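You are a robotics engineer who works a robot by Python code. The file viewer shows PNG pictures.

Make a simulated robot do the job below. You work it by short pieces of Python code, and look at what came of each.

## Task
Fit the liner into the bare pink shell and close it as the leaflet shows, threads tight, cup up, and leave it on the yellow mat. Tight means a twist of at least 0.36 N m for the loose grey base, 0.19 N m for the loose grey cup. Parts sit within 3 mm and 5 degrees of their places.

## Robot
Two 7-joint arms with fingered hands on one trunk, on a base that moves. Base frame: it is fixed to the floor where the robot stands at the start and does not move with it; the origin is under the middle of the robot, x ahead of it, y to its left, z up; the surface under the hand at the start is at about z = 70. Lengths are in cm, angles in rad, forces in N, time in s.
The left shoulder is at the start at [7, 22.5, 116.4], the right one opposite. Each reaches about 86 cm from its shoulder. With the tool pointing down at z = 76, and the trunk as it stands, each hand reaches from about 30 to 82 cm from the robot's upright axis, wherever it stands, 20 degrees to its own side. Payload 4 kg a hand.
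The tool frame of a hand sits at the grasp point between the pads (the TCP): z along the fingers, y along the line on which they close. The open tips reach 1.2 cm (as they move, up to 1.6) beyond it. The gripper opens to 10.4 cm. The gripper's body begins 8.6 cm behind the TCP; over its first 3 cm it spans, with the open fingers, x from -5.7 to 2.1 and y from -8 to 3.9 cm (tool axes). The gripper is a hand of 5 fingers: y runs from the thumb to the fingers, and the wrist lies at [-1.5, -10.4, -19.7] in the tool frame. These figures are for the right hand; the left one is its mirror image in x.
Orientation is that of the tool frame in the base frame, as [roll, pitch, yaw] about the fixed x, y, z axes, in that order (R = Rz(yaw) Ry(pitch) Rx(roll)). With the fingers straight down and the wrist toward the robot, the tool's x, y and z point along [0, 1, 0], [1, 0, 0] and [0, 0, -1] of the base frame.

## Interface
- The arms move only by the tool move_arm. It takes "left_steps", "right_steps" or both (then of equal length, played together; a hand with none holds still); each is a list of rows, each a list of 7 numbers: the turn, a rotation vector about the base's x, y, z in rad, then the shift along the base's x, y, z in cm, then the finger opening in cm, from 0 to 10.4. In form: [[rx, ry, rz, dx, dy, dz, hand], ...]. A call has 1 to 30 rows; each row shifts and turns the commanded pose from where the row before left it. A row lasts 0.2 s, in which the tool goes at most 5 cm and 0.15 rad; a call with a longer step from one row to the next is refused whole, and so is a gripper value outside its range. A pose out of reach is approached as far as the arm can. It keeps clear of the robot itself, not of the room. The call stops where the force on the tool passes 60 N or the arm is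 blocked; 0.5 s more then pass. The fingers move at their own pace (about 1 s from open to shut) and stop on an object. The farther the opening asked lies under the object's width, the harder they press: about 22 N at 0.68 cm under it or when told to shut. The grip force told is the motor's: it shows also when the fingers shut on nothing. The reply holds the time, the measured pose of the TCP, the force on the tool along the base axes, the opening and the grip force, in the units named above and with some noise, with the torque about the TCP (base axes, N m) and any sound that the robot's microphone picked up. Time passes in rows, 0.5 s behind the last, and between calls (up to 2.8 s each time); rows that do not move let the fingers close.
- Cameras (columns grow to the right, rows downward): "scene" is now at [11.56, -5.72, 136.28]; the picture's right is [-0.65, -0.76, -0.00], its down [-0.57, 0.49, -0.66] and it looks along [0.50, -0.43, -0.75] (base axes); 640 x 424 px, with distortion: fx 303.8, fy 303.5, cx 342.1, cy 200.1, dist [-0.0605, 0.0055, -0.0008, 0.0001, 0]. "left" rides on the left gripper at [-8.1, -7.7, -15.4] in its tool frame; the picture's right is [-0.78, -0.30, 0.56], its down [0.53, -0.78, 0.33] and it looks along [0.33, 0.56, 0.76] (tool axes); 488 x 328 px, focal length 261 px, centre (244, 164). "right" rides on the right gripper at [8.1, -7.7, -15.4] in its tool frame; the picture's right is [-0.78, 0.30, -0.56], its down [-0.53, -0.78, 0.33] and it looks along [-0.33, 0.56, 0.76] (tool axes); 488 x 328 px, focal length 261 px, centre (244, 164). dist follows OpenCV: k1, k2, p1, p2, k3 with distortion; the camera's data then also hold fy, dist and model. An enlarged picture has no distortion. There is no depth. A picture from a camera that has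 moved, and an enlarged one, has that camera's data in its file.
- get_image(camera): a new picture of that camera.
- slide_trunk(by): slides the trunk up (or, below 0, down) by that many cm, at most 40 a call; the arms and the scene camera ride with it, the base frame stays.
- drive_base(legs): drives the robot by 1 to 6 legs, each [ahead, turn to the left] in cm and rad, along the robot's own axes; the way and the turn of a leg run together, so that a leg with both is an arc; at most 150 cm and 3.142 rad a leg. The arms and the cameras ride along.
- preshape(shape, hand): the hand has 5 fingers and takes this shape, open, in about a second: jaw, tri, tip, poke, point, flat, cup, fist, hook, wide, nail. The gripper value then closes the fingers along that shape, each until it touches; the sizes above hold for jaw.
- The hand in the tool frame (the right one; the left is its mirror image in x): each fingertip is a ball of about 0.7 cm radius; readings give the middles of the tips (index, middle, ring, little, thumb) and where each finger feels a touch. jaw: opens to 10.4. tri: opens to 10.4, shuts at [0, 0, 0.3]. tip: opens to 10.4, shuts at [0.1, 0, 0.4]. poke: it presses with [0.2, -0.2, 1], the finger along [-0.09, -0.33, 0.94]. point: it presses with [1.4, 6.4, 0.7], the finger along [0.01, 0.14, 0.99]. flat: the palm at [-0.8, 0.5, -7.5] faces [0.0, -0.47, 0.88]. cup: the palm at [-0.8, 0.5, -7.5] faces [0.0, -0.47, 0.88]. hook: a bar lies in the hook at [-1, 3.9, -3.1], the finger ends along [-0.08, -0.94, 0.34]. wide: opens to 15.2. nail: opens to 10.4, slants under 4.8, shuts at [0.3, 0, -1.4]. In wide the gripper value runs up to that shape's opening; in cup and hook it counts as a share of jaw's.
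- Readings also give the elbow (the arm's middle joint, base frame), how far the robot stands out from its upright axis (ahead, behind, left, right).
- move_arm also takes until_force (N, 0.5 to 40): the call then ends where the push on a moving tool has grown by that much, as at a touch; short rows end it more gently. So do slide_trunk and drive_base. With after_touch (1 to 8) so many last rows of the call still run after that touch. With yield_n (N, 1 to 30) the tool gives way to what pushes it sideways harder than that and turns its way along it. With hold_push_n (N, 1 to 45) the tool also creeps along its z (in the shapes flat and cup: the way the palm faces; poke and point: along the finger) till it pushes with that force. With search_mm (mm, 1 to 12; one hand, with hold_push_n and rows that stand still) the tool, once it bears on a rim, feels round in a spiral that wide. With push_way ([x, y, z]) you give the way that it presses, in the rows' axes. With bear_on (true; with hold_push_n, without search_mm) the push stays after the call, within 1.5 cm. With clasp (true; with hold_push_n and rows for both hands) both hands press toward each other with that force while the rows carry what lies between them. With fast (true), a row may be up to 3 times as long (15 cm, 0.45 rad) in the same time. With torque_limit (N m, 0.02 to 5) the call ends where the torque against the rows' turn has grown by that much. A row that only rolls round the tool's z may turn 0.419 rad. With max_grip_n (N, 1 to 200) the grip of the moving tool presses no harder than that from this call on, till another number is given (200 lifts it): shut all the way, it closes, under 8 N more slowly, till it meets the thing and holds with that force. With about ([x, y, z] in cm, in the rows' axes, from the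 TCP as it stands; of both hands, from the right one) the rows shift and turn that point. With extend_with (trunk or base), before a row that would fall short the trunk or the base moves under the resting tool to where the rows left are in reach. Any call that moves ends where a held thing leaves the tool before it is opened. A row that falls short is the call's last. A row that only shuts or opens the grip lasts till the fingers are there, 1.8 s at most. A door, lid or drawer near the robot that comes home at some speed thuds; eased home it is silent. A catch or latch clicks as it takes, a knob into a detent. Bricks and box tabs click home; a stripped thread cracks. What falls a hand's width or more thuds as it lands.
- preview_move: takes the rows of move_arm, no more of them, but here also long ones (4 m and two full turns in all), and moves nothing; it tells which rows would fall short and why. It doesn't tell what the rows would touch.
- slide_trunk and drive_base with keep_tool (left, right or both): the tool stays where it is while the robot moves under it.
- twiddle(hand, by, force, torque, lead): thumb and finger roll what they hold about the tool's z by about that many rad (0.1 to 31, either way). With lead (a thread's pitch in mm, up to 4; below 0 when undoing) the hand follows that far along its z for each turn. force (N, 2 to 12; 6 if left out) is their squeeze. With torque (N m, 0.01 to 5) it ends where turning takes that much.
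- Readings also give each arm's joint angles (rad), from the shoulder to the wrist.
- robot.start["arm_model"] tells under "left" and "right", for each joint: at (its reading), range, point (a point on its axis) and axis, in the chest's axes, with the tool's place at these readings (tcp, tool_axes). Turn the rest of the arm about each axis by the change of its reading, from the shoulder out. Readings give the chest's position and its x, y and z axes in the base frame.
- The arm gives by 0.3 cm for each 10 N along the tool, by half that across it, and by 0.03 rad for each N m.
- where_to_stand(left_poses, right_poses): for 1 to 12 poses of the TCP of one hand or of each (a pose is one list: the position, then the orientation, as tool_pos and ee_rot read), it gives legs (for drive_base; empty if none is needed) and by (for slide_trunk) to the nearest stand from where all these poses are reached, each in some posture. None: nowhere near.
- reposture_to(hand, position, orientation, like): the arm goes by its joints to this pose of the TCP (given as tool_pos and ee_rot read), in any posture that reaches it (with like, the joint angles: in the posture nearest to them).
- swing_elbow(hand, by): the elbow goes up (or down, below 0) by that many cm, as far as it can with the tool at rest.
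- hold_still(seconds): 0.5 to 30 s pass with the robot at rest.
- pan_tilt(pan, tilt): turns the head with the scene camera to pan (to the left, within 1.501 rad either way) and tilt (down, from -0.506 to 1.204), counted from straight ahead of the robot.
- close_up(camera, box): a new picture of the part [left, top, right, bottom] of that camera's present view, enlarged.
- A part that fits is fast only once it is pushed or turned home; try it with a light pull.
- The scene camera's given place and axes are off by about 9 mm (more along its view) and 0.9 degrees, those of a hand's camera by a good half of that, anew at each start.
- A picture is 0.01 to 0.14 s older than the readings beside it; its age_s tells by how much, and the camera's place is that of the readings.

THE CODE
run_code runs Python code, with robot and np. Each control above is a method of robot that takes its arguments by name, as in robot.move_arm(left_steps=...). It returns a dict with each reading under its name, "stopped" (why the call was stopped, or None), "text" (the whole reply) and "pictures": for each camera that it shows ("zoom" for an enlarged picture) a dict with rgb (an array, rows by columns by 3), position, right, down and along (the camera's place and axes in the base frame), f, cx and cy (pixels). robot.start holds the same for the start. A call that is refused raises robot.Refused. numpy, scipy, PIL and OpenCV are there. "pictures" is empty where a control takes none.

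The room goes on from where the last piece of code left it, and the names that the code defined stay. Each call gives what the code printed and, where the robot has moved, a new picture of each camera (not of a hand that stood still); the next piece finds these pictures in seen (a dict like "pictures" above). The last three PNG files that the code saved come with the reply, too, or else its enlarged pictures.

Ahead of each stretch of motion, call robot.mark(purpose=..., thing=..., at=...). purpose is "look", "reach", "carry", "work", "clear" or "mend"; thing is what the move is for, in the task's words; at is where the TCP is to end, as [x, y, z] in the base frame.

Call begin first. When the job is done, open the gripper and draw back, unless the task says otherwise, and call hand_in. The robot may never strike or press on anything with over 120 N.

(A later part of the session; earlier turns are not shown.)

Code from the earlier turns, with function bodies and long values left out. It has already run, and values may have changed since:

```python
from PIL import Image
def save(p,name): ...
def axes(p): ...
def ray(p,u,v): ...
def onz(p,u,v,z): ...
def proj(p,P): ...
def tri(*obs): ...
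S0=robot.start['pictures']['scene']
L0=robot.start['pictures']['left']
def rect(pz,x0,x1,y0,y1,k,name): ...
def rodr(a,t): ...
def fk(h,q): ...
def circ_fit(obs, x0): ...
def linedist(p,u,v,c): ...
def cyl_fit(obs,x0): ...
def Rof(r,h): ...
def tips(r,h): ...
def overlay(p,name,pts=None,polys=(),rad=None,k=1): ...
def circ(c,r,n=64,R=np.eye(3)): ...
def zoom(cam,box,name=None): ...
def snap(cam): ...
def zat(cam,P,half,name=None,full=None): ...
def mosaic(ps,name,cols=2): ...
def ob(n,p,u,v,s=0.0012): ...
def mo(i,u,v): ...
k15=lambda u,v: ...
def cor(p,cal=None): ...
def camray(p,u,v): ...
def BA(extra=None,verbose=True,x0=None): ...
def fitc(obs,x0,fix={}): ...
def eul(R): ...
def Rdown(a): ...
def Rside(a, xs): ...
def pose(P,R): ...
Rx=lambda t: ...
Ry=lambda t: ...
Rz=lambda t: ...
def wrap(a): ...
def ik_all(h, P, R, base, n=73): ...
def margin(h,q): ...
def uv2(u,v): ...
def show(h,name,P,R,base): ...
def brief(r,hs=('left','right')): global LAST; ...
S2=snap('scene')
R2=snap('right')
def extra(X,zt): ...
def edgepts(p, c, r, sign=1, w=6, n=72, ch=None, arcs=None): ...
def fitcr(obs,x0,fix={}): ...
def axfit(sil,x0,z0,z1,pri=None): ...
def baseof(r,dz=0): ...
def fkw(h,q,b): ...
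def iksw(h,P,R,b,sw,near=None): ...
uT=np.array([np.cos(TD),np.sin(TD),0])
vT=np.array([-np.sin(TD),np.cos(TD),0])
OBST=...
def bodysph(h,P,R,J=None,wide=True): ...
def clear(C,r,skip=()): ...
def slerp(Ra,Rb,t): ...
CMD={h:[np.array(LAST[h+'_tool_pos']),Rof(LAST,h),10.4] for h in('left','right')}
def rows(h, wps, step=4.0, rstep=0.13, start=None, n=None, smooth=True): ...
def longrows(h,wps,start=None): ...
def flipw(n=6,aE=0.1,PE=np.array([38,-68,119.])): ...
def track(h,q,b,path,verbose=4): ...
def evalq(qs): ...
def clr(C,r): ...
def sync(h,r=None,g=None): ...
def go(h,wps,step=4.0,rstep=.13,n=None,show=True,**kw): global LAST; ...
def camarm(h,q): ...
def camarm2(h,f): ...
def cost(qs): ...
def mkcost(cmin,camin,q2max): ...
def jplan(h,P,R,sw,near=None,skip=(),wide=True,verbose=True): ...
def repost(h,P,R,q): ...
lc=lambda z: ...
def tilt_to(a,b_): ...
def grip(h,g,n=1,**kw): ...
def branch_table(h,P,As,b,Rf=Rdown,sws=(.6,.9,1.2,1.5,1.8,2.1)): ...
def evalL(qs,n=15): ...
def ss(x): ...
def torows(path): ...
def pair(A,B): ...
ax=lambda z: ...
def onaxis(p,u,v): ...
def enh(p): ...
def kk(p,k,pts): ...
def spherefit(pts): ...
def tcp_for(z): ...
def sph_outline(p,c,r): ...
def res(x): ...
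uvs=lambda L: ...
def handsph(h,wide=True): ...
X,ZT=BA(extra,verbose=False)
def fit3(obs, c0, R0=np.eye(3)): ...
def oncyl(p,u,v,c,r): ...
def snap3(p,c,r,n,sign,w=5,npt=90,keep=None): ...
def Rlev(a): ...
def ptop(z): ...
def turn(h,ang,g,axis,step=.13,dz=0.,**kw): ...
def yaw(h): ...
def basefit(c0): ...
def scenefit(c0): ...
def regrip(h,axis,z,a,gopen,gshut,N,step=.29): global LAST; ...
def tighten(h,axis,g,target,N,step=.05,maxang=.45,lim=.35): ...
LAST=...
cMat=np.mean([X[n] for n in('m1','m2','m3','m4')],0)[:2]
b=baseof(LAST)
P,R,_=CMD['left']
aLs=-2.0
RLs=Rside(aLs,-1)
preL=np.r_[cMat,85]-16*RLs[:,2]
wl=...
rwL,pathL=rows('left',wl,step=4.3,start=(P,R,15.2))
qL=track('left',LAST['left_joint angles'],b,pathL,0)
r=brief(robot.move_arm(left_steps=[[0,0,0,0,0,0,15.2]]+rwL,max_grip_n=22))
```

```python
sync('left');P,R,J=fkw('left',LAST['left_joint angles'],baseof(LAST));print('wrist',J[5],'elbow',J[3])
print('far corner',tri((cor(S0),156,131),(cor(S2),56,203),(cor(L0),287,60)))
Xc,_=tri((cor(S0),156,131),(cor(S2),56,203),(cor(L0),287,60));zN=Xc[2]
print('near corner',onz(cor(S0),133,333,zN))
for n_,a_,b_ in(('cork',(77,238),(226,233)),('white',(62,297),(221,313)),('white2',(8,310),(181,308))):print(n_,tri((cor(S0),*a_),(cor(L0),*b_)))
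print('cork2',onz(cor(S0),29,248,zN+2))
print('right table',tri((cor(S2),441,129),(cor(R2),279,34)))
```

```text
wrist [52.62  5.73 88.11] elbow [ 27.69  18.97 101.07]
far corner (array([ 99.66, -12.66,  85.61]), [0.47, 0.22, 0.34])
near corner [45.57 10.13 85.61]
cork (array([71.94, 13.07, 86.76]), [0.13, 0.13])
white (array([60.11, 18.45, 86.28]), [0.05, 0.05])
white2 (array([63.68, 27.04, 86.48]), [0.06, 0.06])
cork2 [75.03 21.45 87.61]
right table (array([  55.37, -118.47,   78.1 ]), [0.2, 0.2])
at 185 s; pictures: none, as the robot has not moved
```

```python
_clear0=clear
def boxd(C,u0,u1,v0,v1,z1):
    u=C@uT;v=C@vT;d=np.stack([np.maximum(u0-u,u-u1),np.maximum(v0-v,v-v1),C[:,2]-z1],1)
    return np.where((d<0).all(1),d.max(1),np.linalg.norm(np.maximum(d,0),axis=1))
vL=float(Xc@vT)-.3;vR=float(np.array([55.37,-118.47,0])@vT)+.5;print(vL,vR)
def clear(C,r,skip=()):
    o=[_clear0(C,r,skip),(round(float((boxd(C,37.5,99,vL,200,85.3)-r).min()),1),'ltable'),(round(float((boxd(C,37.5,99,-200,vR,78.3)-r).min()),1),'rtable'),(round(float((boxd(C,45,95,-200,vR-5,98)-r).min()),1),'divider')]
    return min(o)
b=baseof(LAST);print(clear(*bodysph('left',*fkw('left',LAST['left_joint angles'],b))))
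aLs=-1.8;RLs=Rside(aLs,-1);preL=np.r_[cMat,90]-13*RLs[:,2];P,R,_=CMD['left']
wl=[(P+[-.5,-.5,2],R,15.2),(preL,RLs,15.2)]
rwL,pathL=rows('left',wl,step=1.5,rstep=.06);qL=track('left',LAST['left_joint angles'],b,pathL+[(np.r_[cMat,83]-d*RLs[:,2],RLs) for d in(6,3,0)],1)
print([clear(*bodysph('left',*fkw('left',q,b))) for q in qL])
```

```text
27.336410212274696 -86.56924223049921
(-1.9, 'ltable')
0 [-0.07  0.75 -0.32  1.43  2.56 -0.98 -0.61] err 0.0 E [ 27.8   18.97 101.11]
1 [-0.08  0.77 -0.31  1.49  2.56 -0.95 -0.59] err 0.0 E [ 27.59  19.58 101.55]
2 [-0.12  0.77 -0.29  1.53  2.57 -0.91 -0.58] err 0.0 E [ 26.92  20.06 101.74]
3 [-0.17  0.76 -0.27  1.58  2.59 -0.85 -0.58] err 0.0 E [ 25.64  20.41 101.68]
4 [-0.23  0.75 -0.24  1.61  2.61 -0.8  -0.59] err 0.0 E [ 24.3   20.6  101.53]
5 [-0.28  0.73 -0.21  1.65  2.62 -0.76 -0.6 ] err 0.0 E [ 22.92  20.71 101.38]
6 [-0.32  0.71 -0.19  1.68  2.64 -0.71 -0.61] err 0.0 E [ 21.51  20.72 101.21]
7 [-0.37  0.68 -0.17  1.71  2.65 -0.67 -0.62] err 0.0 E [ 20.06  20.64 101.05]
8 [-0.41  0.65 -0.15  1.74  2.66 -0.63 -0.63] err 0.0 E [ 18.58  20.45 100.88]
9 [-0.27  0.44 -0.29  1.51  2.58 -0.66 -0.77] err 0.0 E [18.52 13.72 96.35]
10 [-0.25  0.4  -0.33  1.52  2.56 -0.6  -0.78] err 0.0 E [18.42 12.2  95.63]
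11 [-0.23  0.35 -0.37  1.52  2.53 -0.56 -0.79] err 0.0 E [18.35 10.53 94.94]
[(-1.9, 'ltable'), (-0.7, 'ltable'), (-0.0, 'ltable'), (0.2, 'ltable'), (0.3, 'ltable'), (0.6, 'ltable'), (1.0, 'ltable'), (1.5, 'ltable'), (2.2, 'ltable'), (6.5, 'table'), (6.5, 'table'), (6.5, 'table')]
at 185 s; pictures: none, as the robot has not moved
```

```python
preL=np.r_[cMat,92]-13*RLs[:,2]
robot.mark(purpose='mend',thing='left hand clear of the neighbouring table',at=[float(a) for a in preL])
go('left',[(P+[-.5,-.5,2.5],R,15.2),(preL,RLs,15.2)],step=2,rstep=.08)
robot.mark(purpose='look',thing='things on the neighbouring table',at=[float(a) for a in preL])
r=robot.pan_tilt(pan=0.35,tilt=0.8);LAST=r
S6=snap('scene')
items=np.array([[71.94,13.07,86.76],[60.11,18.45,86.28],[63.68,27.04,86.48],[75.03,21.45,87.3],list(Xc),[45.57,10.13,85.3]])
overlay(cor(S6),'a.png',items,k=2)
```

```text
> left joints allow a turn about the tool's z of: [2.618, -3.491]
  > the left wrist leant on something, up to 6 N
  > stops so far: 1
left pos [47.89, -17.06, 92.05] rot [2.342, 1.561, 0.544] F [0.2, -0.5, -0.9] T [-0.01, 0.03, -0.04] w 15.2 g 0.1
   q [-0.452, 0.567, -0.023, 1.819, 2.423, -0.651, -0.429] E [16.14, 19.19, 99.63] {'left_shape': 'wide', 'left_fingertips': [[-0.6, 8.34, -1.52], [1.11, 8.31, -1.38], [2.8, 8.19, -1.75], [4.7, 7.73, -3.75], [0.0, -8.33, -1.49]], "left joints allow a turn about the tool's z of": [2.618, -3.491]}
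t 186.5 base [4.56, -19.15, -0.386] chest [4.31, -19.3, 125.83]
at 188 s; pictures: scene, left, a.png
```

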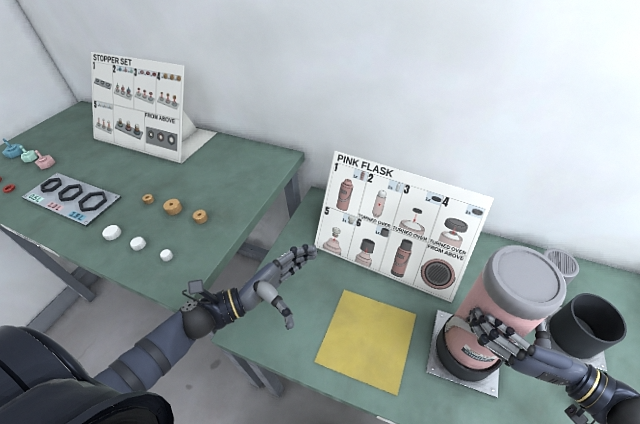

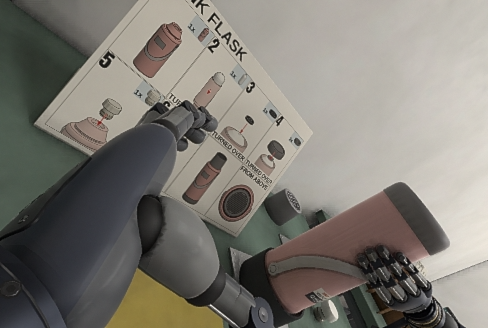

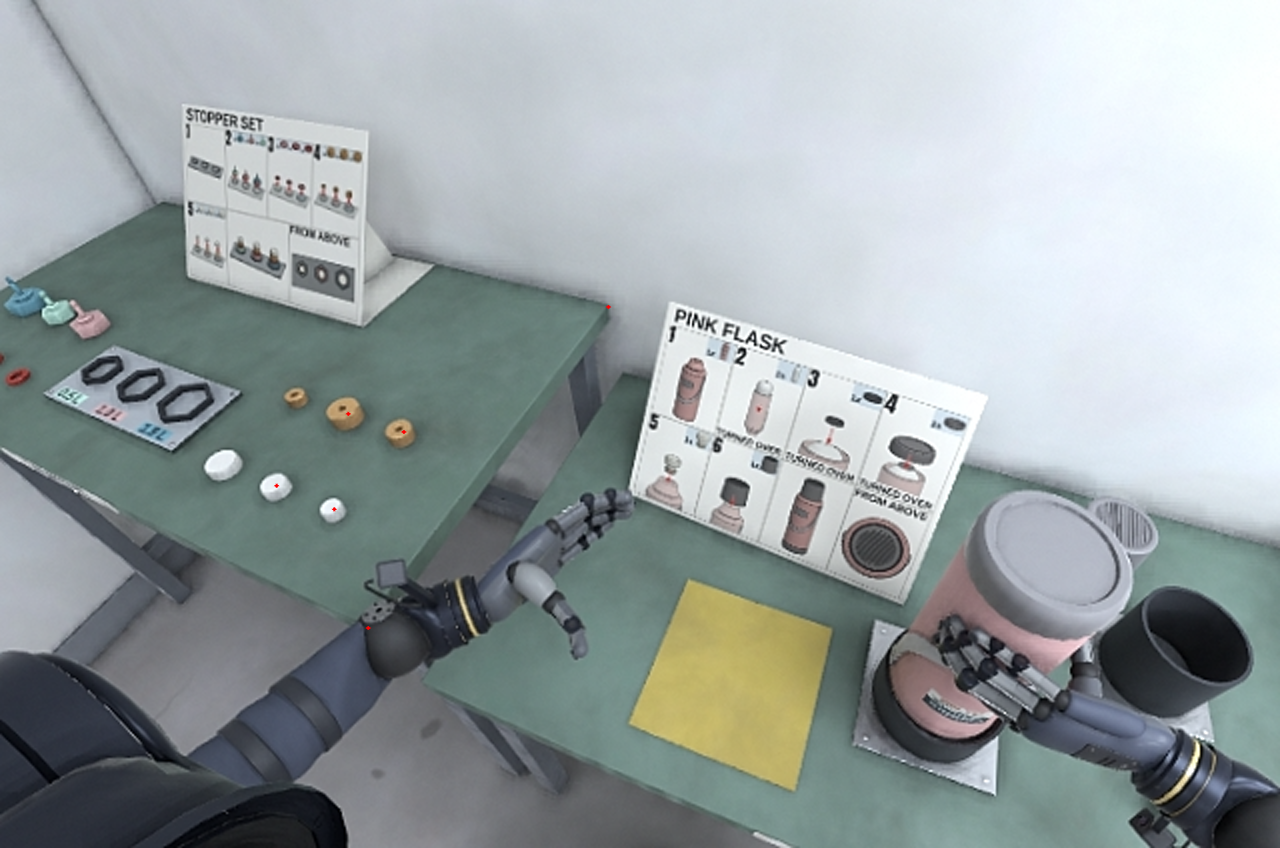

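```python
r=robot.pan_tilt(pan=-0.2,tilt=0.85);LAST=r
sync('right');sync('left');b=baseof(LAST);P0,R0r,_=CMD['right']
OBST.pop('shell',None)
FL=dict(p=R0r.T@(np.array([40.9,-52.65,P0[2]])-P0),d=R0r.T@np.array([0,0,-1.]));print(FL)   # d points to the neck
def flaskpts(P,R):
    c=P+R@FL['p'];d=R@FL['d'];Rd=tilt_to([0,0,1],d)
    return np.concatenate([circ(c+d*s,r_,13,Rd) for s,r_ in((-11.3,6.3),(-8,6.3),(-3,6),(2,6.7),(8,6.7),(13,6.7),(17,6.9),(19,4.6),(23.2,3.2))])
aM=0.8;RM=Rside(aM,1);zUp=70.3+11.3
PM=np.r_[cMat,zUp+3.5]-RM@FL['p']
Pa=P0+[0,0,9];N=36;pathR=[]
for k in range(N+1):
    t=k/N;f=np.clip(t/.82,0,1);f=.7*f+.3*ss(f)
    xy=Pa[:2]+(PM[:2]-Pa[:2])*ss((t-.3)/.7);z=Pa[2]+2*np.sin(np.pi*min(1,t/.5))+(PM[2]-Pa[2])*ss((t-.5)/.5)
    Rb=slerp(R0r,Rside(aM,-1),ss((t-.25)/.75));pathR.append((np.r_[xy,z],Rb@Rz(np.pi*f),8.0))
rwR=torows(pathR);print(np.linalg.norm(np.array(rwR)[:,:3],axis=1).max(),np.linalg.norm(np.array(rwR)[:,3:6],axis=1).max())
qR=track('right',LAST['right_joint angles'],b,pathR+[(PM-[0,0,3.5],RM)],4);BL=bodysph('left',*fkw('left',LAST['left_joint angles'],b))
for k in range(0,N+2,3):
    fR=fkw('right',qR[k],b);Fp=flaskpts(fR[0],fR[1]);Ln=(Fp,np.zeros(len(Fp)));BR=bodysph('right',*fR,wide=6.6)
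    print(k,'flask',clear(*Ln),'arm',clear(*BR),'flask-left',pair(Ln,BL),'arms',pair(BR,BL),round(camarm2('right',fR),1),'axis dist',round(float(np.linalg.norm(Fp[:,:2]-b[:2],axis=1).min())))
print(robot.preview_move(right_steps=longrows('right',[(Pa,R0r)]+[p_[:2] for p_ in pathR[2::2]]+[(PM-[0,0,3.5],RM)]))['text'])
```

```text
{'p': array([0.  , 0.05, 0.98]), 'd': array([ 1.  ,  0.01, -0.  ])}
0.12613608406357324 1.9492189745576125
0 [ 0.05  1.23 -0.59  2.06 -0.07  0.53 -0.58] err 0.0 E [ -7.37 -72.03 113.93]
4 [-0.02  1.15 -0.54  2.    0.13  0.66 -0.51] err 0.0 E [ -7.68 -70.78 111.43]
8 [-0.08  1.03 -0.52  1.96  0.33  0.78 -0.4 ] err 0.0 E [ -7.96 -68.6  107.97]
12 [-0.12  0.9  -0.53  1.92  0.52  0.87 -0.24] err 0.0 E [ -8.09 -65.65 104.37]
16 [-0.14  0.76 -0.59  1.93  0.71  0.87 -0.06] err 0.0 E [ -7.76 -62.28 101.13]
20 [-0.17  0.63 -0.65  1.98  0.93  0.76  0.09] err 0.0 E [ -7.62 -58.64  98.59]
24 [-0.19  0.51 -0.72  1.97  1.13  0.62  0.22] err 0.0 E [ -7.27 -55.04  96.67]
28 [-0.19  0.42 -0.78  1.88  1.31  0.47  0.33] err 0.0 E [ -6.35 -52.28  95.38]
32 [-0.09  0.39 -0.9   1.71  1.26  0.47  0.53] err 0.0 E [ -3.45 -52.36  94.73]
36 [-0.03  0.38 -0.99  1.6   1.18  0.51  0.64] err 0.0 E [ -1.52 -52.67  94.53]
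37 [ 0.03  0.36 -1.07  1.45  1.1   0.61  0.78] err 0.0 E [  0.27 -52.69  94.38]
0 flask (2.9, 'sholder') arm (18.3, 'sholder') flask-left 30.4 arms 31.6 14.7 axis dist 43
3 flask (3.9, 'sholder') arm (17.2, 'sholder') flask-left 26.8 arms 32.5 14.7 axis dist 40
6 flask (6.8, 'sholder') arm (16.5, 'sholder') flask-left 23.0 arms 32.6 14.5 axis dist 37
9 flask (12.2, 'sholder') arm (16.5, 'sholder') flask-left 17.7 arms 32.6 14.2 axis dist 35
12 flask (17.3, 'sholder') arm (17.5, 'sholder') flask-left 15.9 arms 32.6 13.9 axis dist 33
15 flask (17.6, 'leaf') arm (15.9, 'sholder') flask-left 15.8 arms 32.4 13.4 axis dist 31
18 flask (14.7, 'leaf') arm (15.1, 'sholder') flask-left 18.4 arms 29.9 13.1 axis dist 30
21 flask (12.6, 'sholder') arm (15.9, 'sholder') flask-left 20.4 arms 24.6 13.0 axis dist 30
24 flask (9.6, 'sholder') arm (15.0, 'sholder') flask-left 18.8 arms 19.5 13.0 axis dist 31
27 flask (7.1, 'sholder') arm (12.2, 'sholder') flask-left 14.7 arms 15.2 13.0 axis dist 33
30 flask (7.1, 'sholder') arm (8.7, 'sholder') flask-left 11.6 arms 12.3 13.0 axis dist 36
33 flask (5.0, 'table') arm (7.5, 'sholder') flask-left 9.7 arms 11.2 12.6 axis dist 36
36 flask (3.7, 'table') arm (7.4, 'sholder') flask-left 8.9 arms 11.2 12.4 axis dist 35
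every row is in reach
right fingertips at the last pose, as now bent (base frame): [[48.9, -34.9, 82.1], [49.1, -34.6, 80.5], [48.9, -34.6, 78.8], [47.3, -35.7, 77.2], [40.0, -25.9, 81.6]]
at 189 s; pictures: scene
```

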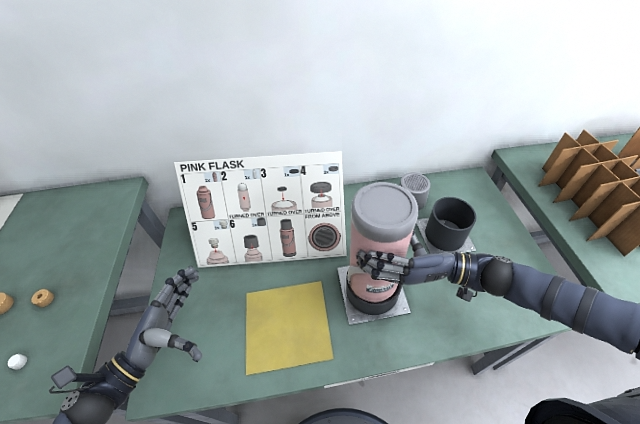

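```python
O3=snap('right')
robot.mark(purpose='carry',thing='pink flask',at=[float(a) for a in PM-[0,0,3.5]])
r=robot.move_arm(right_steps=[[0,0,0,0,0,d,8.0] for d in(.4,.6,.6,.4,0,0,0)],max_grip_n=200);CMD['right'][0]=P0+[0,0,2];brief(r,('right',))
O4=snap('right')
Image.fromarray(np.concatenate([O3['rgb'],O4['rgb']],1)).resize((1464,492)).save('a.png')
```

```text
> right joints allow a turn about the tool's z of: [4.014, -0.698]
  > stops so far: 1
right pos [40.06, -52.67, 95.73] rot [-1.555, 1.562, -1.453] F [-0.7, -0.2, -7.1] T [0.01, 0.04, 0.0] w 11.32 g 22.1
   q [0.035, 1.093, -0.668, 1.887, -0.141, 0.614, -0.661] E [-6.36, -70.39, 109.77] {'right_mean force': [-0.05, -0.2, -6.99], 'right_shape': 'wide', 'right_fingertips': [[0.57, 6.39, -0.1], [-1.02, 6.3, 0.21], [-2.72, 6.14, -0.12], [-4.28, 5.72, -2.02], [-0.08, -6.18, -0.07]], 'right_touch': [[1.07, 5.47, -2.36], [-1.04, 5.95, 0.26], [-2.69, 5.78, 0.03], [-4.27, 5.33, -1.66], [0.04, -5.73, 0.06]], "right joints allow a turn about the tool's z of": [4.014, -0.698]}
t 191.8 base [4.56, -19.15, -0.386] chest [4.37, -19.34, 125.92]
at 192 s; pictures: scene, right, a.png
```

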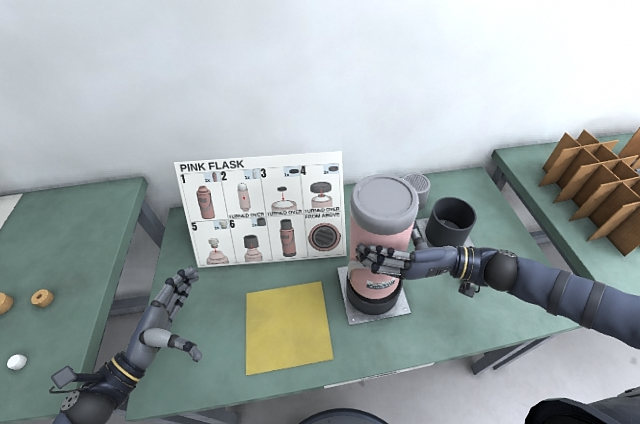

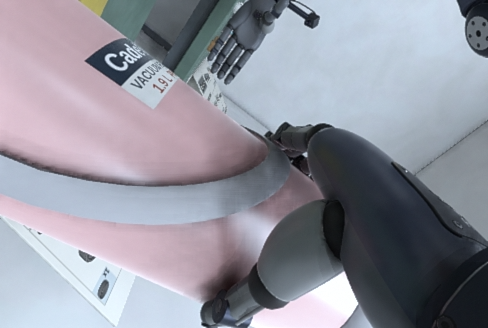

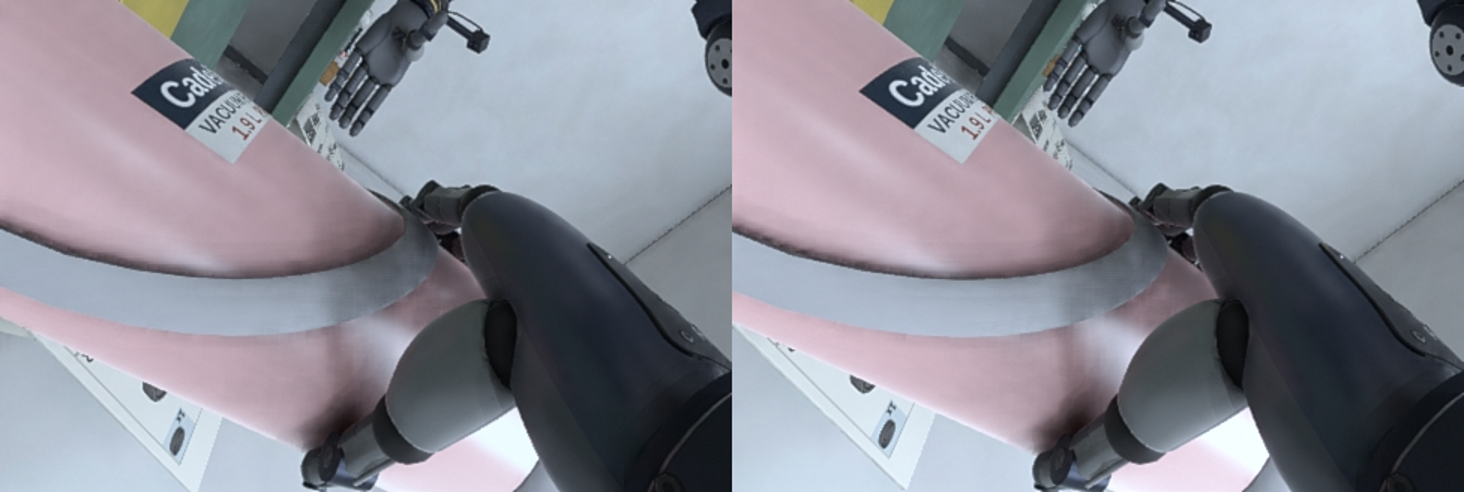

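```python
N=30;pathR=[]
for k in range(N+1):
    t=k/N;f=np.clip(t/.9,0,1);f=.7*f+.3*ss(f)
    xy=Pa[:2]+(PM[:2]-Pa[:2])*ss((t-.3)/.7);z=Pa[2]+2*np.sin(np.pi*min(1,t/.5))+(PM[2]-Pa[2])*ss((t-.5)/.5)
    Rb=slerp(R0r,Rside(aM,-1),ss((t-.25)/.75));pathR.append((np.r_[xy,z],Rb@Rz(np.pi*f),8.0))
rwR=torows(pathR);mx=np.linalg.norm(np.array(rwR)[:,:3],axis=1).max();cl=min(clear(flaskpts(P,R),0) for P,R,g in pathR[2:]);print(mx,cl)
if mx<.149 and cl[0]>3:
    go('right',[(Pa,R0r,8.0)],step=1.8,show=False)
    if not LAST['stopped']:
        r=brief(robot.move_arm(right_steps=rwR),('right',));CMD['right']=list(pathR[-1])
```

```text
0.14001976654805706 (3.6, 'sholder')
  > right joints allow a turn about the tool's z of: [0.175, -4.189]
  > stops so far: 1
right pos [44.39, -30.15, 84.97] rot [-1.631, -1.566, -0.711] F [-0.4, 0.4, -7.7] T [-0.09, 0.09, 0.01] w 10.27 g 22.1
   q [-0.04, 0.367, -0.972, 1.606, 1.173, 0.499, 0.641] E [-1.74, -52.39, 94.5] {'right_shape': 'wide', 'right_fingertips': [[0.43, 6.42, -0.1], [-1.27, 6.32, 0.25], [-2.85, 6.19, -0.06], [-4.45, 5.71, -2.05], [-0.1, -5.95, 0.05]], 'right_touch': [[0.93, 5.7, -1.49], [-1.16, 5.94, 0.31], [-2.94, 5.87, 0.03], [-4.53, 5.38, -1.66], [-0.11, -5.47, 0.35]], "right joints allow a turn about the tool's z of": [0.175, -4.189]}
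t 199.5 base [4.56, -19.15, -0.386] chest [4.44, -19.37, 125.8]
at 199 s; pictures: scene, right
```

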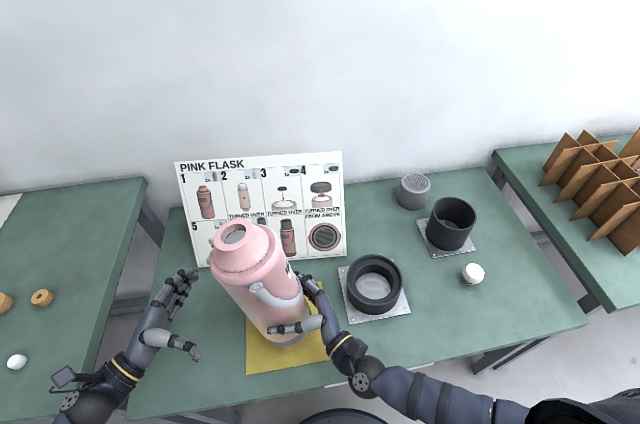

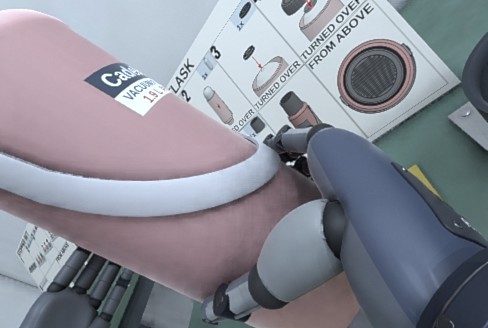

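```python
Q1=zoom('scene',[190,205,350,360]);Q2=snap('left');Q3=snap('right')
Pm,Rm=np.array(LAST['right_tool_pos']),Rof(LAST,'right');c=Pm+Rm@FL['p']
cs_=[circ(c+[0,0,s],r_) for s,r_ in((-11.3,6.2),(-8,6.2),(5,6),(16,6),(23.2,3.2))]
overlay(cor(Q1),'a.png',None,cs_,k=2);overlay(cor(Q2),'b.png',None,cs_,k=2.5);overlay(cor(Q3),'c.png',None,cs_[2:4],k=2.5)
```

```text
at 199 s; pictures: a.png, b.png, c.png
```

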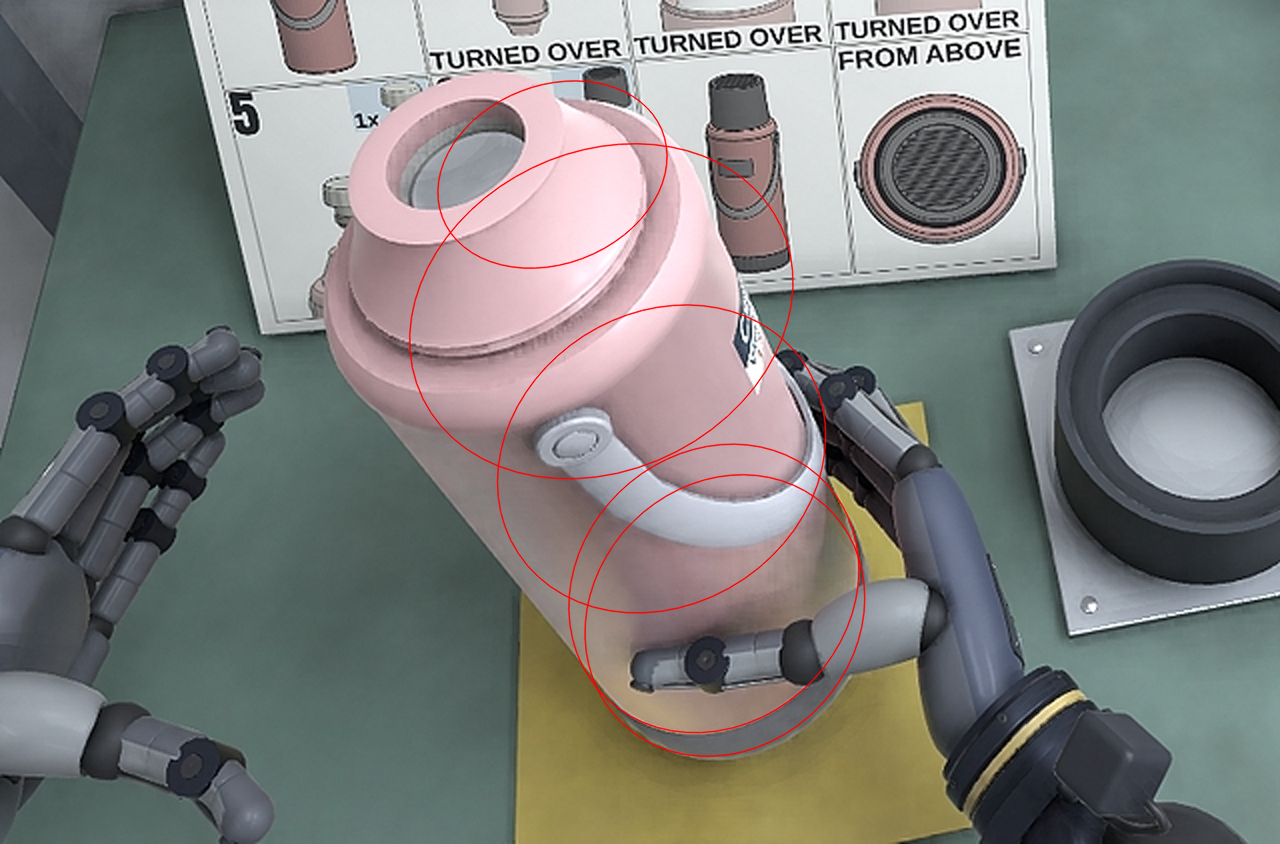

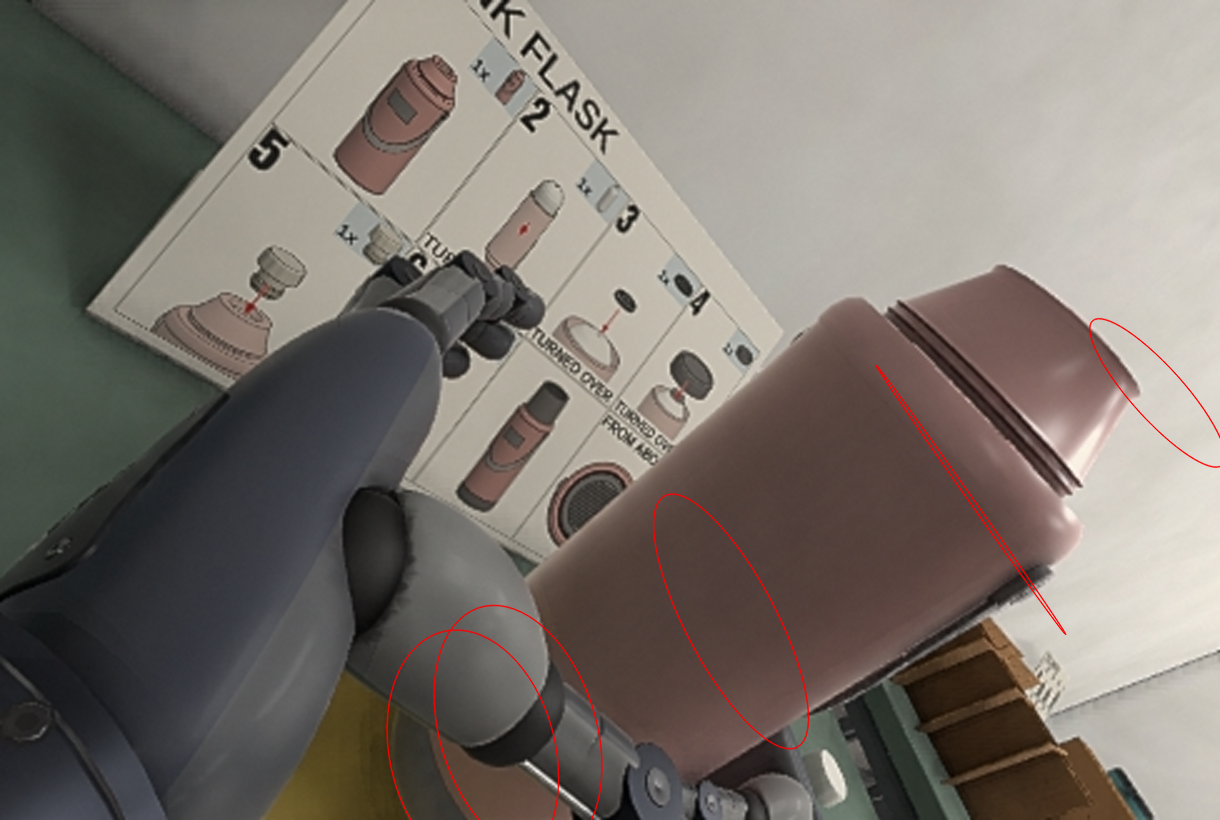

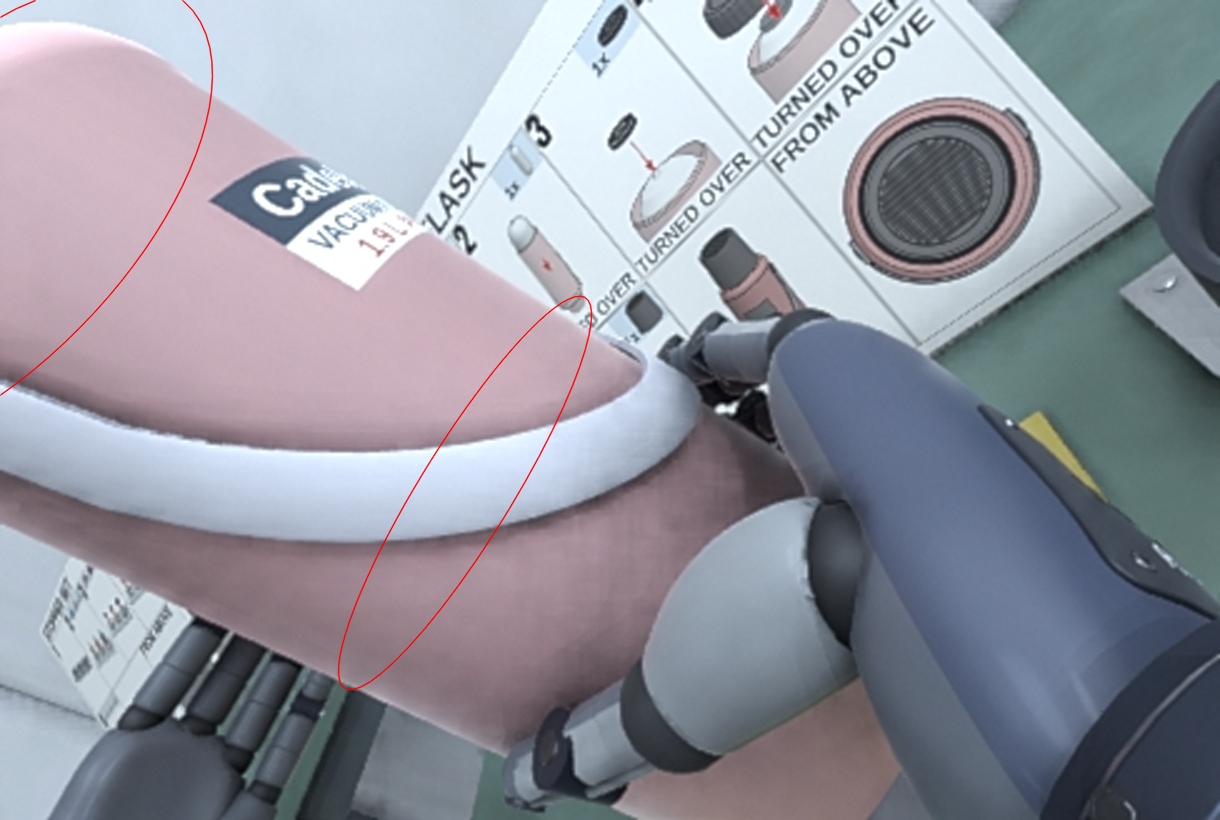

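```python
sil=kk(Q1,2,[(385,420),(480,545),(570,655),(715,215),(745,290)])+kk(Q2,2.5,[(530,575),(660,465),(790,350),(720,775)])+kk(Q3,2.5,[(220,95),(400,210),(560,310),(20,535),(250,645),(480,745)])
topc,e=tri(*[(cor(p),u,v) for p,u,v in kk(Q1,2,[(455,157)])+kk(Q2,2.5,[(1068,332)])]);print('top',topc,e)
xa,fun=axfit(sil,[45,-29.6,46,-28,6],80,topc[2],lambda x:x[2:4]-topc[:2]);print(xa,fun)
a_=np.r_[xa[:2],80];t_=np.r_[xa[2:4],topc[2]];d=(t_-a_)/np.linalg.norm(t_-a_);foot=t_-34.4*d;print('dir',d,'foot',foot,'tool',Rm.T@(foot-Pm),Rm.T@d)
```

```text
top [ 48.1  -27.35 106.9 ] [0.02, 0.02]
[ 44.79 -29.37  48.15 -27.46   6.03] [-0.05  0.11  0.11  0.02 -0.09  0.07 -0.05 -0.    0.19  0.04  0.01  0.03
 -0.13 -0.06 -0.18  0.04 -0.12]
dir [0.12 0.07 0.99] foot [ 43.9  -29.88  72.85] tool [-12.13  -0.48  -0.14] [0.99 0.03 0.14]
at 199 s; pictures: none, as the robot has not moved
```

```python
sync('right');fT=Rm.T@(foot-Pm);RP2=tilt_to(d,[0,0,1])@Rm
def pfoot(z): return np.r_[cMat,z]-RP2@fT
qq=track('right',LAST['right_joint angles'],baseof(LAST),[(pfoot(72),RP2),(pfoot(70.2),RP2)],1);print([clear(*bodysph('right',*fkw('right',q,baseof(LAST)),wide=6.6)) for q in qq])
go('right',[(pfoot(71.8),RP2,8.0)],n=5,show=False)
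go('right',[(pfoot(69.3),RP2,8.0)],step=.3,until_force=7)
```

```text
0 [ 0.06  0.37 -1.12  1.43  1.01  0.75  0.94] err 0.0 E [  1.15 -53.4   94.51]
1 [ 0.08  0.35 -1.15  1.34  0.98  0.8   0.99] err 0.0 E [  1.98 -52.92  94.33]
[(4.7, 'table'), (3.0, 'table')]
  > right joints allow a turn about the tool's z of: [0.698, -1.222]
  > stops so far: 1
right pos [43.98, -30.82, 81.68] rot [0.288, -1.426, -2.633] F [0.5, -1.8, -1.0] T [-0.08, 0.04, 0.04] w 10.46 g 22.2
   q [0.087, 0.335, -1.148, 1.309, 0.962, 0.812, 1.012] E [1.96, -52.86, 94.22] {'right_shape': 'wide', 'right_fingertips': [[0.31, 6.33, -0.1], [-1.16, 6.31, 0.12], [-2.85, 6.19, -0.06], [-4.51, 5.72, -1.96], [-0.01, -6.02, 0.13]], 'right_touch': [[0.84, 5.77, -1.55], [-1.16, 5.79, 0.19], [-2.93, 5.83, -0.01], [-4.54, 5.38, -1.7], [0.02, -5.52, 0.24]], "right joints allow a turn about the tool's z of": [0.698, -1.222]}
t 203.1 base [4.56, -19.15, -0.386] chest [4.4, -19.38, 125.81]
at 203 s; pictures: scene, right
```

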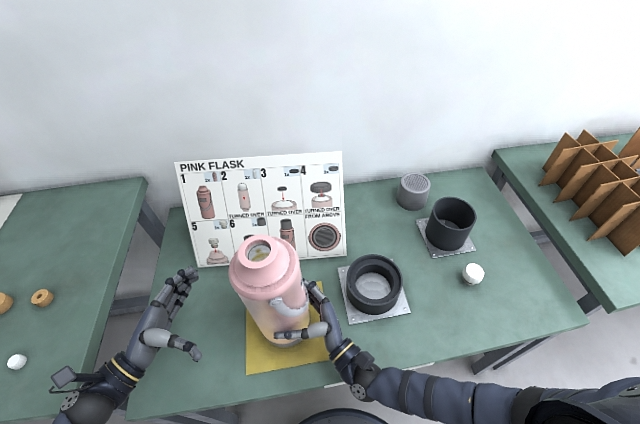

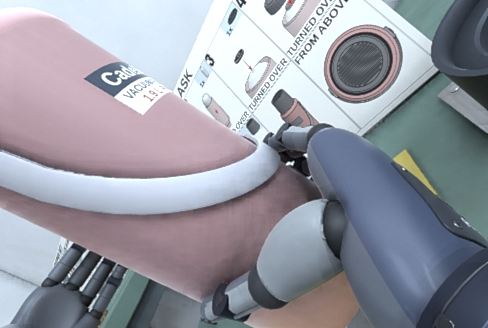

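```python
T1=zat('scene',[28,-76.2,73],6);T2=zat('scene',[58.65,-83,75],9);T3=zat('scene',np.r_[cMat,103],9);T4=zoom('scene',[225,270,345,385])
mosaic([T1,T2,T3,T4],'a.png')
for dz_ in(0,-9):
    b=baseof(LAST,dz_);print('chest',b[3]);branch_table('right',np.r_[cMat,109],np.arange(2.0,-.5,-.35),b,sws=(1.0,1.4,1.8,2.2))
    print('cup');branch_table('right',[58.65,-83,75.5],[-.4,-.75],b,sws=(.6,1.2,1.8))
    print('stopper');branch_table('right',[28,-76.2,74],[0,-.5,-1],b,sws=(.6,1.2,1.8))
```

```text
chest 125.81
a= 2.00 | (1.8,-1.7,-1.0)c6 (-1.4,1.7,2.1)c6 | (2.1,-1.4,-1.1)c7 (-1.1,1.4,2.0)c7 | (2.4,-1.2,-1.3)c8 (-0.8,1.2,1.9)c8 | !(2.8,-1.1,-1.5)c9 (-0.4,1.1,1.6)c9 
a= 1.65 | (1.7,-1.6,-0.7)c9 (-1.5,1.6,2.5)c9 | (1.9,-1.3,-0.7)c9 (-1.2,1.3,2.4)c9 | (2.3,-1.0,-0.9)c10 (-0.9,1.0,2.2)c10 | !(2.7,-0.8,-1.2)c10 (-0.4,0.8,1.9)c10 
a= 1.30 | (1.5,-1.5,-0.3)c11 !(-1.7,1.5,2.9)c11 | (1.7,-1.1,-0.3)c11 !(-1.4,1.1,2.9)c11 | (2.0,-0.8,-0.4)c12 (-1.1,0.8,2.7)c12 | (2.5,-0.6,-0.7)c12 (-0.7,0.6,2.4)c12 
a= 0.95 | (1.2,-1.5,0.1)c12 | (1.4,-1.1,0.2)c13 !(-1.7,1.1,-2.9)c13 | (1.6,-0.8,0.2)c14 !(-1.5,0.8,-2.9)c14 | (1.9,-0.4,0.1)c14 
a= 0.60 | (1.0,-1.6,0.5)c14 (-2.1,1.6,-2.6)c14 | (1.2,-1.3,0.7)c15 (-2.0,1.3,-2.4)c15 | (1.3,-0.9,0.8)c15 (-1.9,0.9,-2.3)c15 | (1.4,-0.6,1.0)c15 (-1.8,0.6,-2.2)c15 
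a= 0.25 | (0.8,-1.8,0.9)c14 (-2.3,1.8,-2.2)c14 | (1.0,-1.5,1.1)c15 (-2.2,1.5,-2.0)c15 | (1.1,-1.2,1.3)c16 (-2.0,1.2,-1.8)c16 | (1.2,-0.8,1.5)c16 (-1.9,0.8,-1.7)c16 
a=-0.10 | !(0.7,-2.0,1.2)c14 !(-2.5,2.0,-1.9)c14 | (0.9,-1.7,1.5)c15 (-2.2,1.7,-1.7)c15 | (1.1,-1.4,1.7)c16 (-2.0,1.4,-1.5)c16 | (1.2,-1.1,1.8)c16 (-1.9,1.1,-1.3)c16 
a=-0.45 |  | !(0.9,-2.0,1.8)c15 !(-2.2,2.0,-1.3)c15 | (1.2,-1.7,2.0)c15 (-2.0,1.7,-1.2)c15 | (1.3,-1.3,2.1)c16 (-1.8,1.3,-1.0)c16 
cup
a=-0.40 |  |  |  
a=-0.75 |  |  |  
stopper
a= 0.00 | (0.9,-1.1,-0.9)c10 (-2.2,1.1,2.3)c10 | (1.2,-0.7,-0.6)c12 (-1.9,0.7,2.5)c12 | (1.5,-0.3,-0.4)c13 (-1.7,0.3,2.7)c13 
a=-0.50 | (0.5,-0.9,-0.2)c13 !(-2.6,0.9,3.0)c13 | (0.6,-0.7,0.4)c14 (-2.6,0.7,-2.8)c14 | (0.3,-0.5,1.1)c15 !(-2.8,0.5,-2.1)c15 
a=-1.00 | (0.0,-1.0,0.6)c15 | (0.1,-1.0,1.2)c16 | (0.2,-0.9,1.7)c16 
chest 116.81
a= 2.00 | (1.9,-1.8,-0.9)c6 (-1.2,1.8,2.2)c6 | (2.2,-1.5,-1.0)c6 (-1.0,1.5,2.1)c6 | (2.5,-1.4,-1.2)c7 (-0.6,1.4,1.9)c7 | !(2.9,-1.2,-1.5)c8 (-0.3,1.2,1.7)c8 
a= 1.65 | (1.8,-1.6,-0.6)c9 (-1.4,1.6,2.6)c9 | (2.1,-1.4,-0.7)c9 (-1.1,1.4,2.5)c9 | (2.4,-1.1,-0.9)c10 (-0.8,1.1,2.3)c10 | !(2.8,-1.0,-1.2)c10 (-0.3,1.0,2.0)c10 
a= 1.30 | (1.6,-1.6,-0.2)c11 !(-1.5,1.6,2.9)c11 | (1.9,-1.2,-0.3)c11 !(-1.3,1.2,2.9)c11 | (2.2,-1.0,-0.4)c11 (-1.0,1.0,2.7)c11 | (2.6,-0.7,-0.7)c11 (-0.5,0.7,2.4)c11 
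a= 0.95 | (1.4,-1.6,0.2)c12 !(-1.7,1.6,-3.0)c12 | (1.6,-1.2,0.2)c13 !(-1.5,1.2,-2.9)c13 | (1.9,-0.9,0.1)c13 !(-1.3,0.9,-3.0)c13 | (2.2,-0.6,-0.1)c13 
a= 0.60 | (1.2,-1.7,0.6)c13 (-2.0,1.7,-2.6)c13 | (1.4,-1.4,0.7)c14 (-1.8,1.4,-2.5)c14 | (1.6,-1.0,0.7)c15 (-1.6,1.0,-2.4)c15 | (1.8,-0.7,0.7)c15 (-1.4,0.7,-2.5)c15 
a= 0.25 | !(1.0,-1.9,0.9)c14 !(-2.1,1.9,-2.2)c14 | (1.2,-1.6,1.1)c15 (-1.9,1.6,-2.1)c15 | (1.4,-1.2,1.2)c15 (-1.8,1.2,-2.0)c15 | (1.6,-0.9,1.2)c16 (-1.6,0.9,-1.9)c16 
a=-0.10 |  | (1.1,-1.8,1.4)c15 (-2.0,1.8,-1.7)c15 | (1.3,-1.5,1.5)c16 (-1.8,1.5,-1.6)c16 | (1.5,-1.2,1.6)c16 (-1.6,1.2,-1.5)c16 
a=-0.45 |  |  | (1.3,-1.8,1.9)c15 (-1.8,1.8,-1.3)c15 | (1.5,-1.4,1.9)c16 (-1.6,1.4,-1.2)c16 
cup
a=-0.40 | (0.7,-0.8,-0.2)c13 !(-2.4,0.8,2.9)c13 | (1.2,-0.7,-0.1)c13 | (1.7,-0.5,-0.1)c13 
a=-0.75 | (0.3,-0.9,0.4)c14 !(-2.8,0.9,-2.7)c14 | (0.8,-0.8,0.6)c15 (-2.4,0.8,-2.5)c15 | (1.2,-0.6,0.7)c15 (-1.9,0.6,-2.4)c15 
stopper
a= 0.00 | (0.9,-1.3,-0.7)c10 (-2.2,1.3,2.4)c10 | (1.2,-0.9,-0.4)c12 (-2.0,0.9,2.7)c12 | (1.4,-0.4,-0.2)c13 !(-1.7,0.4,2.9)c13 
a=-0.50 | (0.6,-1.2,-0.1)c12 | (0.6,-0.9,0.4)c14 (-2.5,0.9,-2.7)c14 | (0.5,-0.6,1.0)c15 (-2.6,0.6,-2.1)c15 
a=-1.00 | (0.1,-1.3,0.6)c14 | (0.3,-1.2,1.1)c15 !(-2.9,1.2,-2.0)c15 | (0.3,-1.0,1.7)c16 !(-2.8,1.0,-1.5)c16
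at 203 s; pictures: a.png
```

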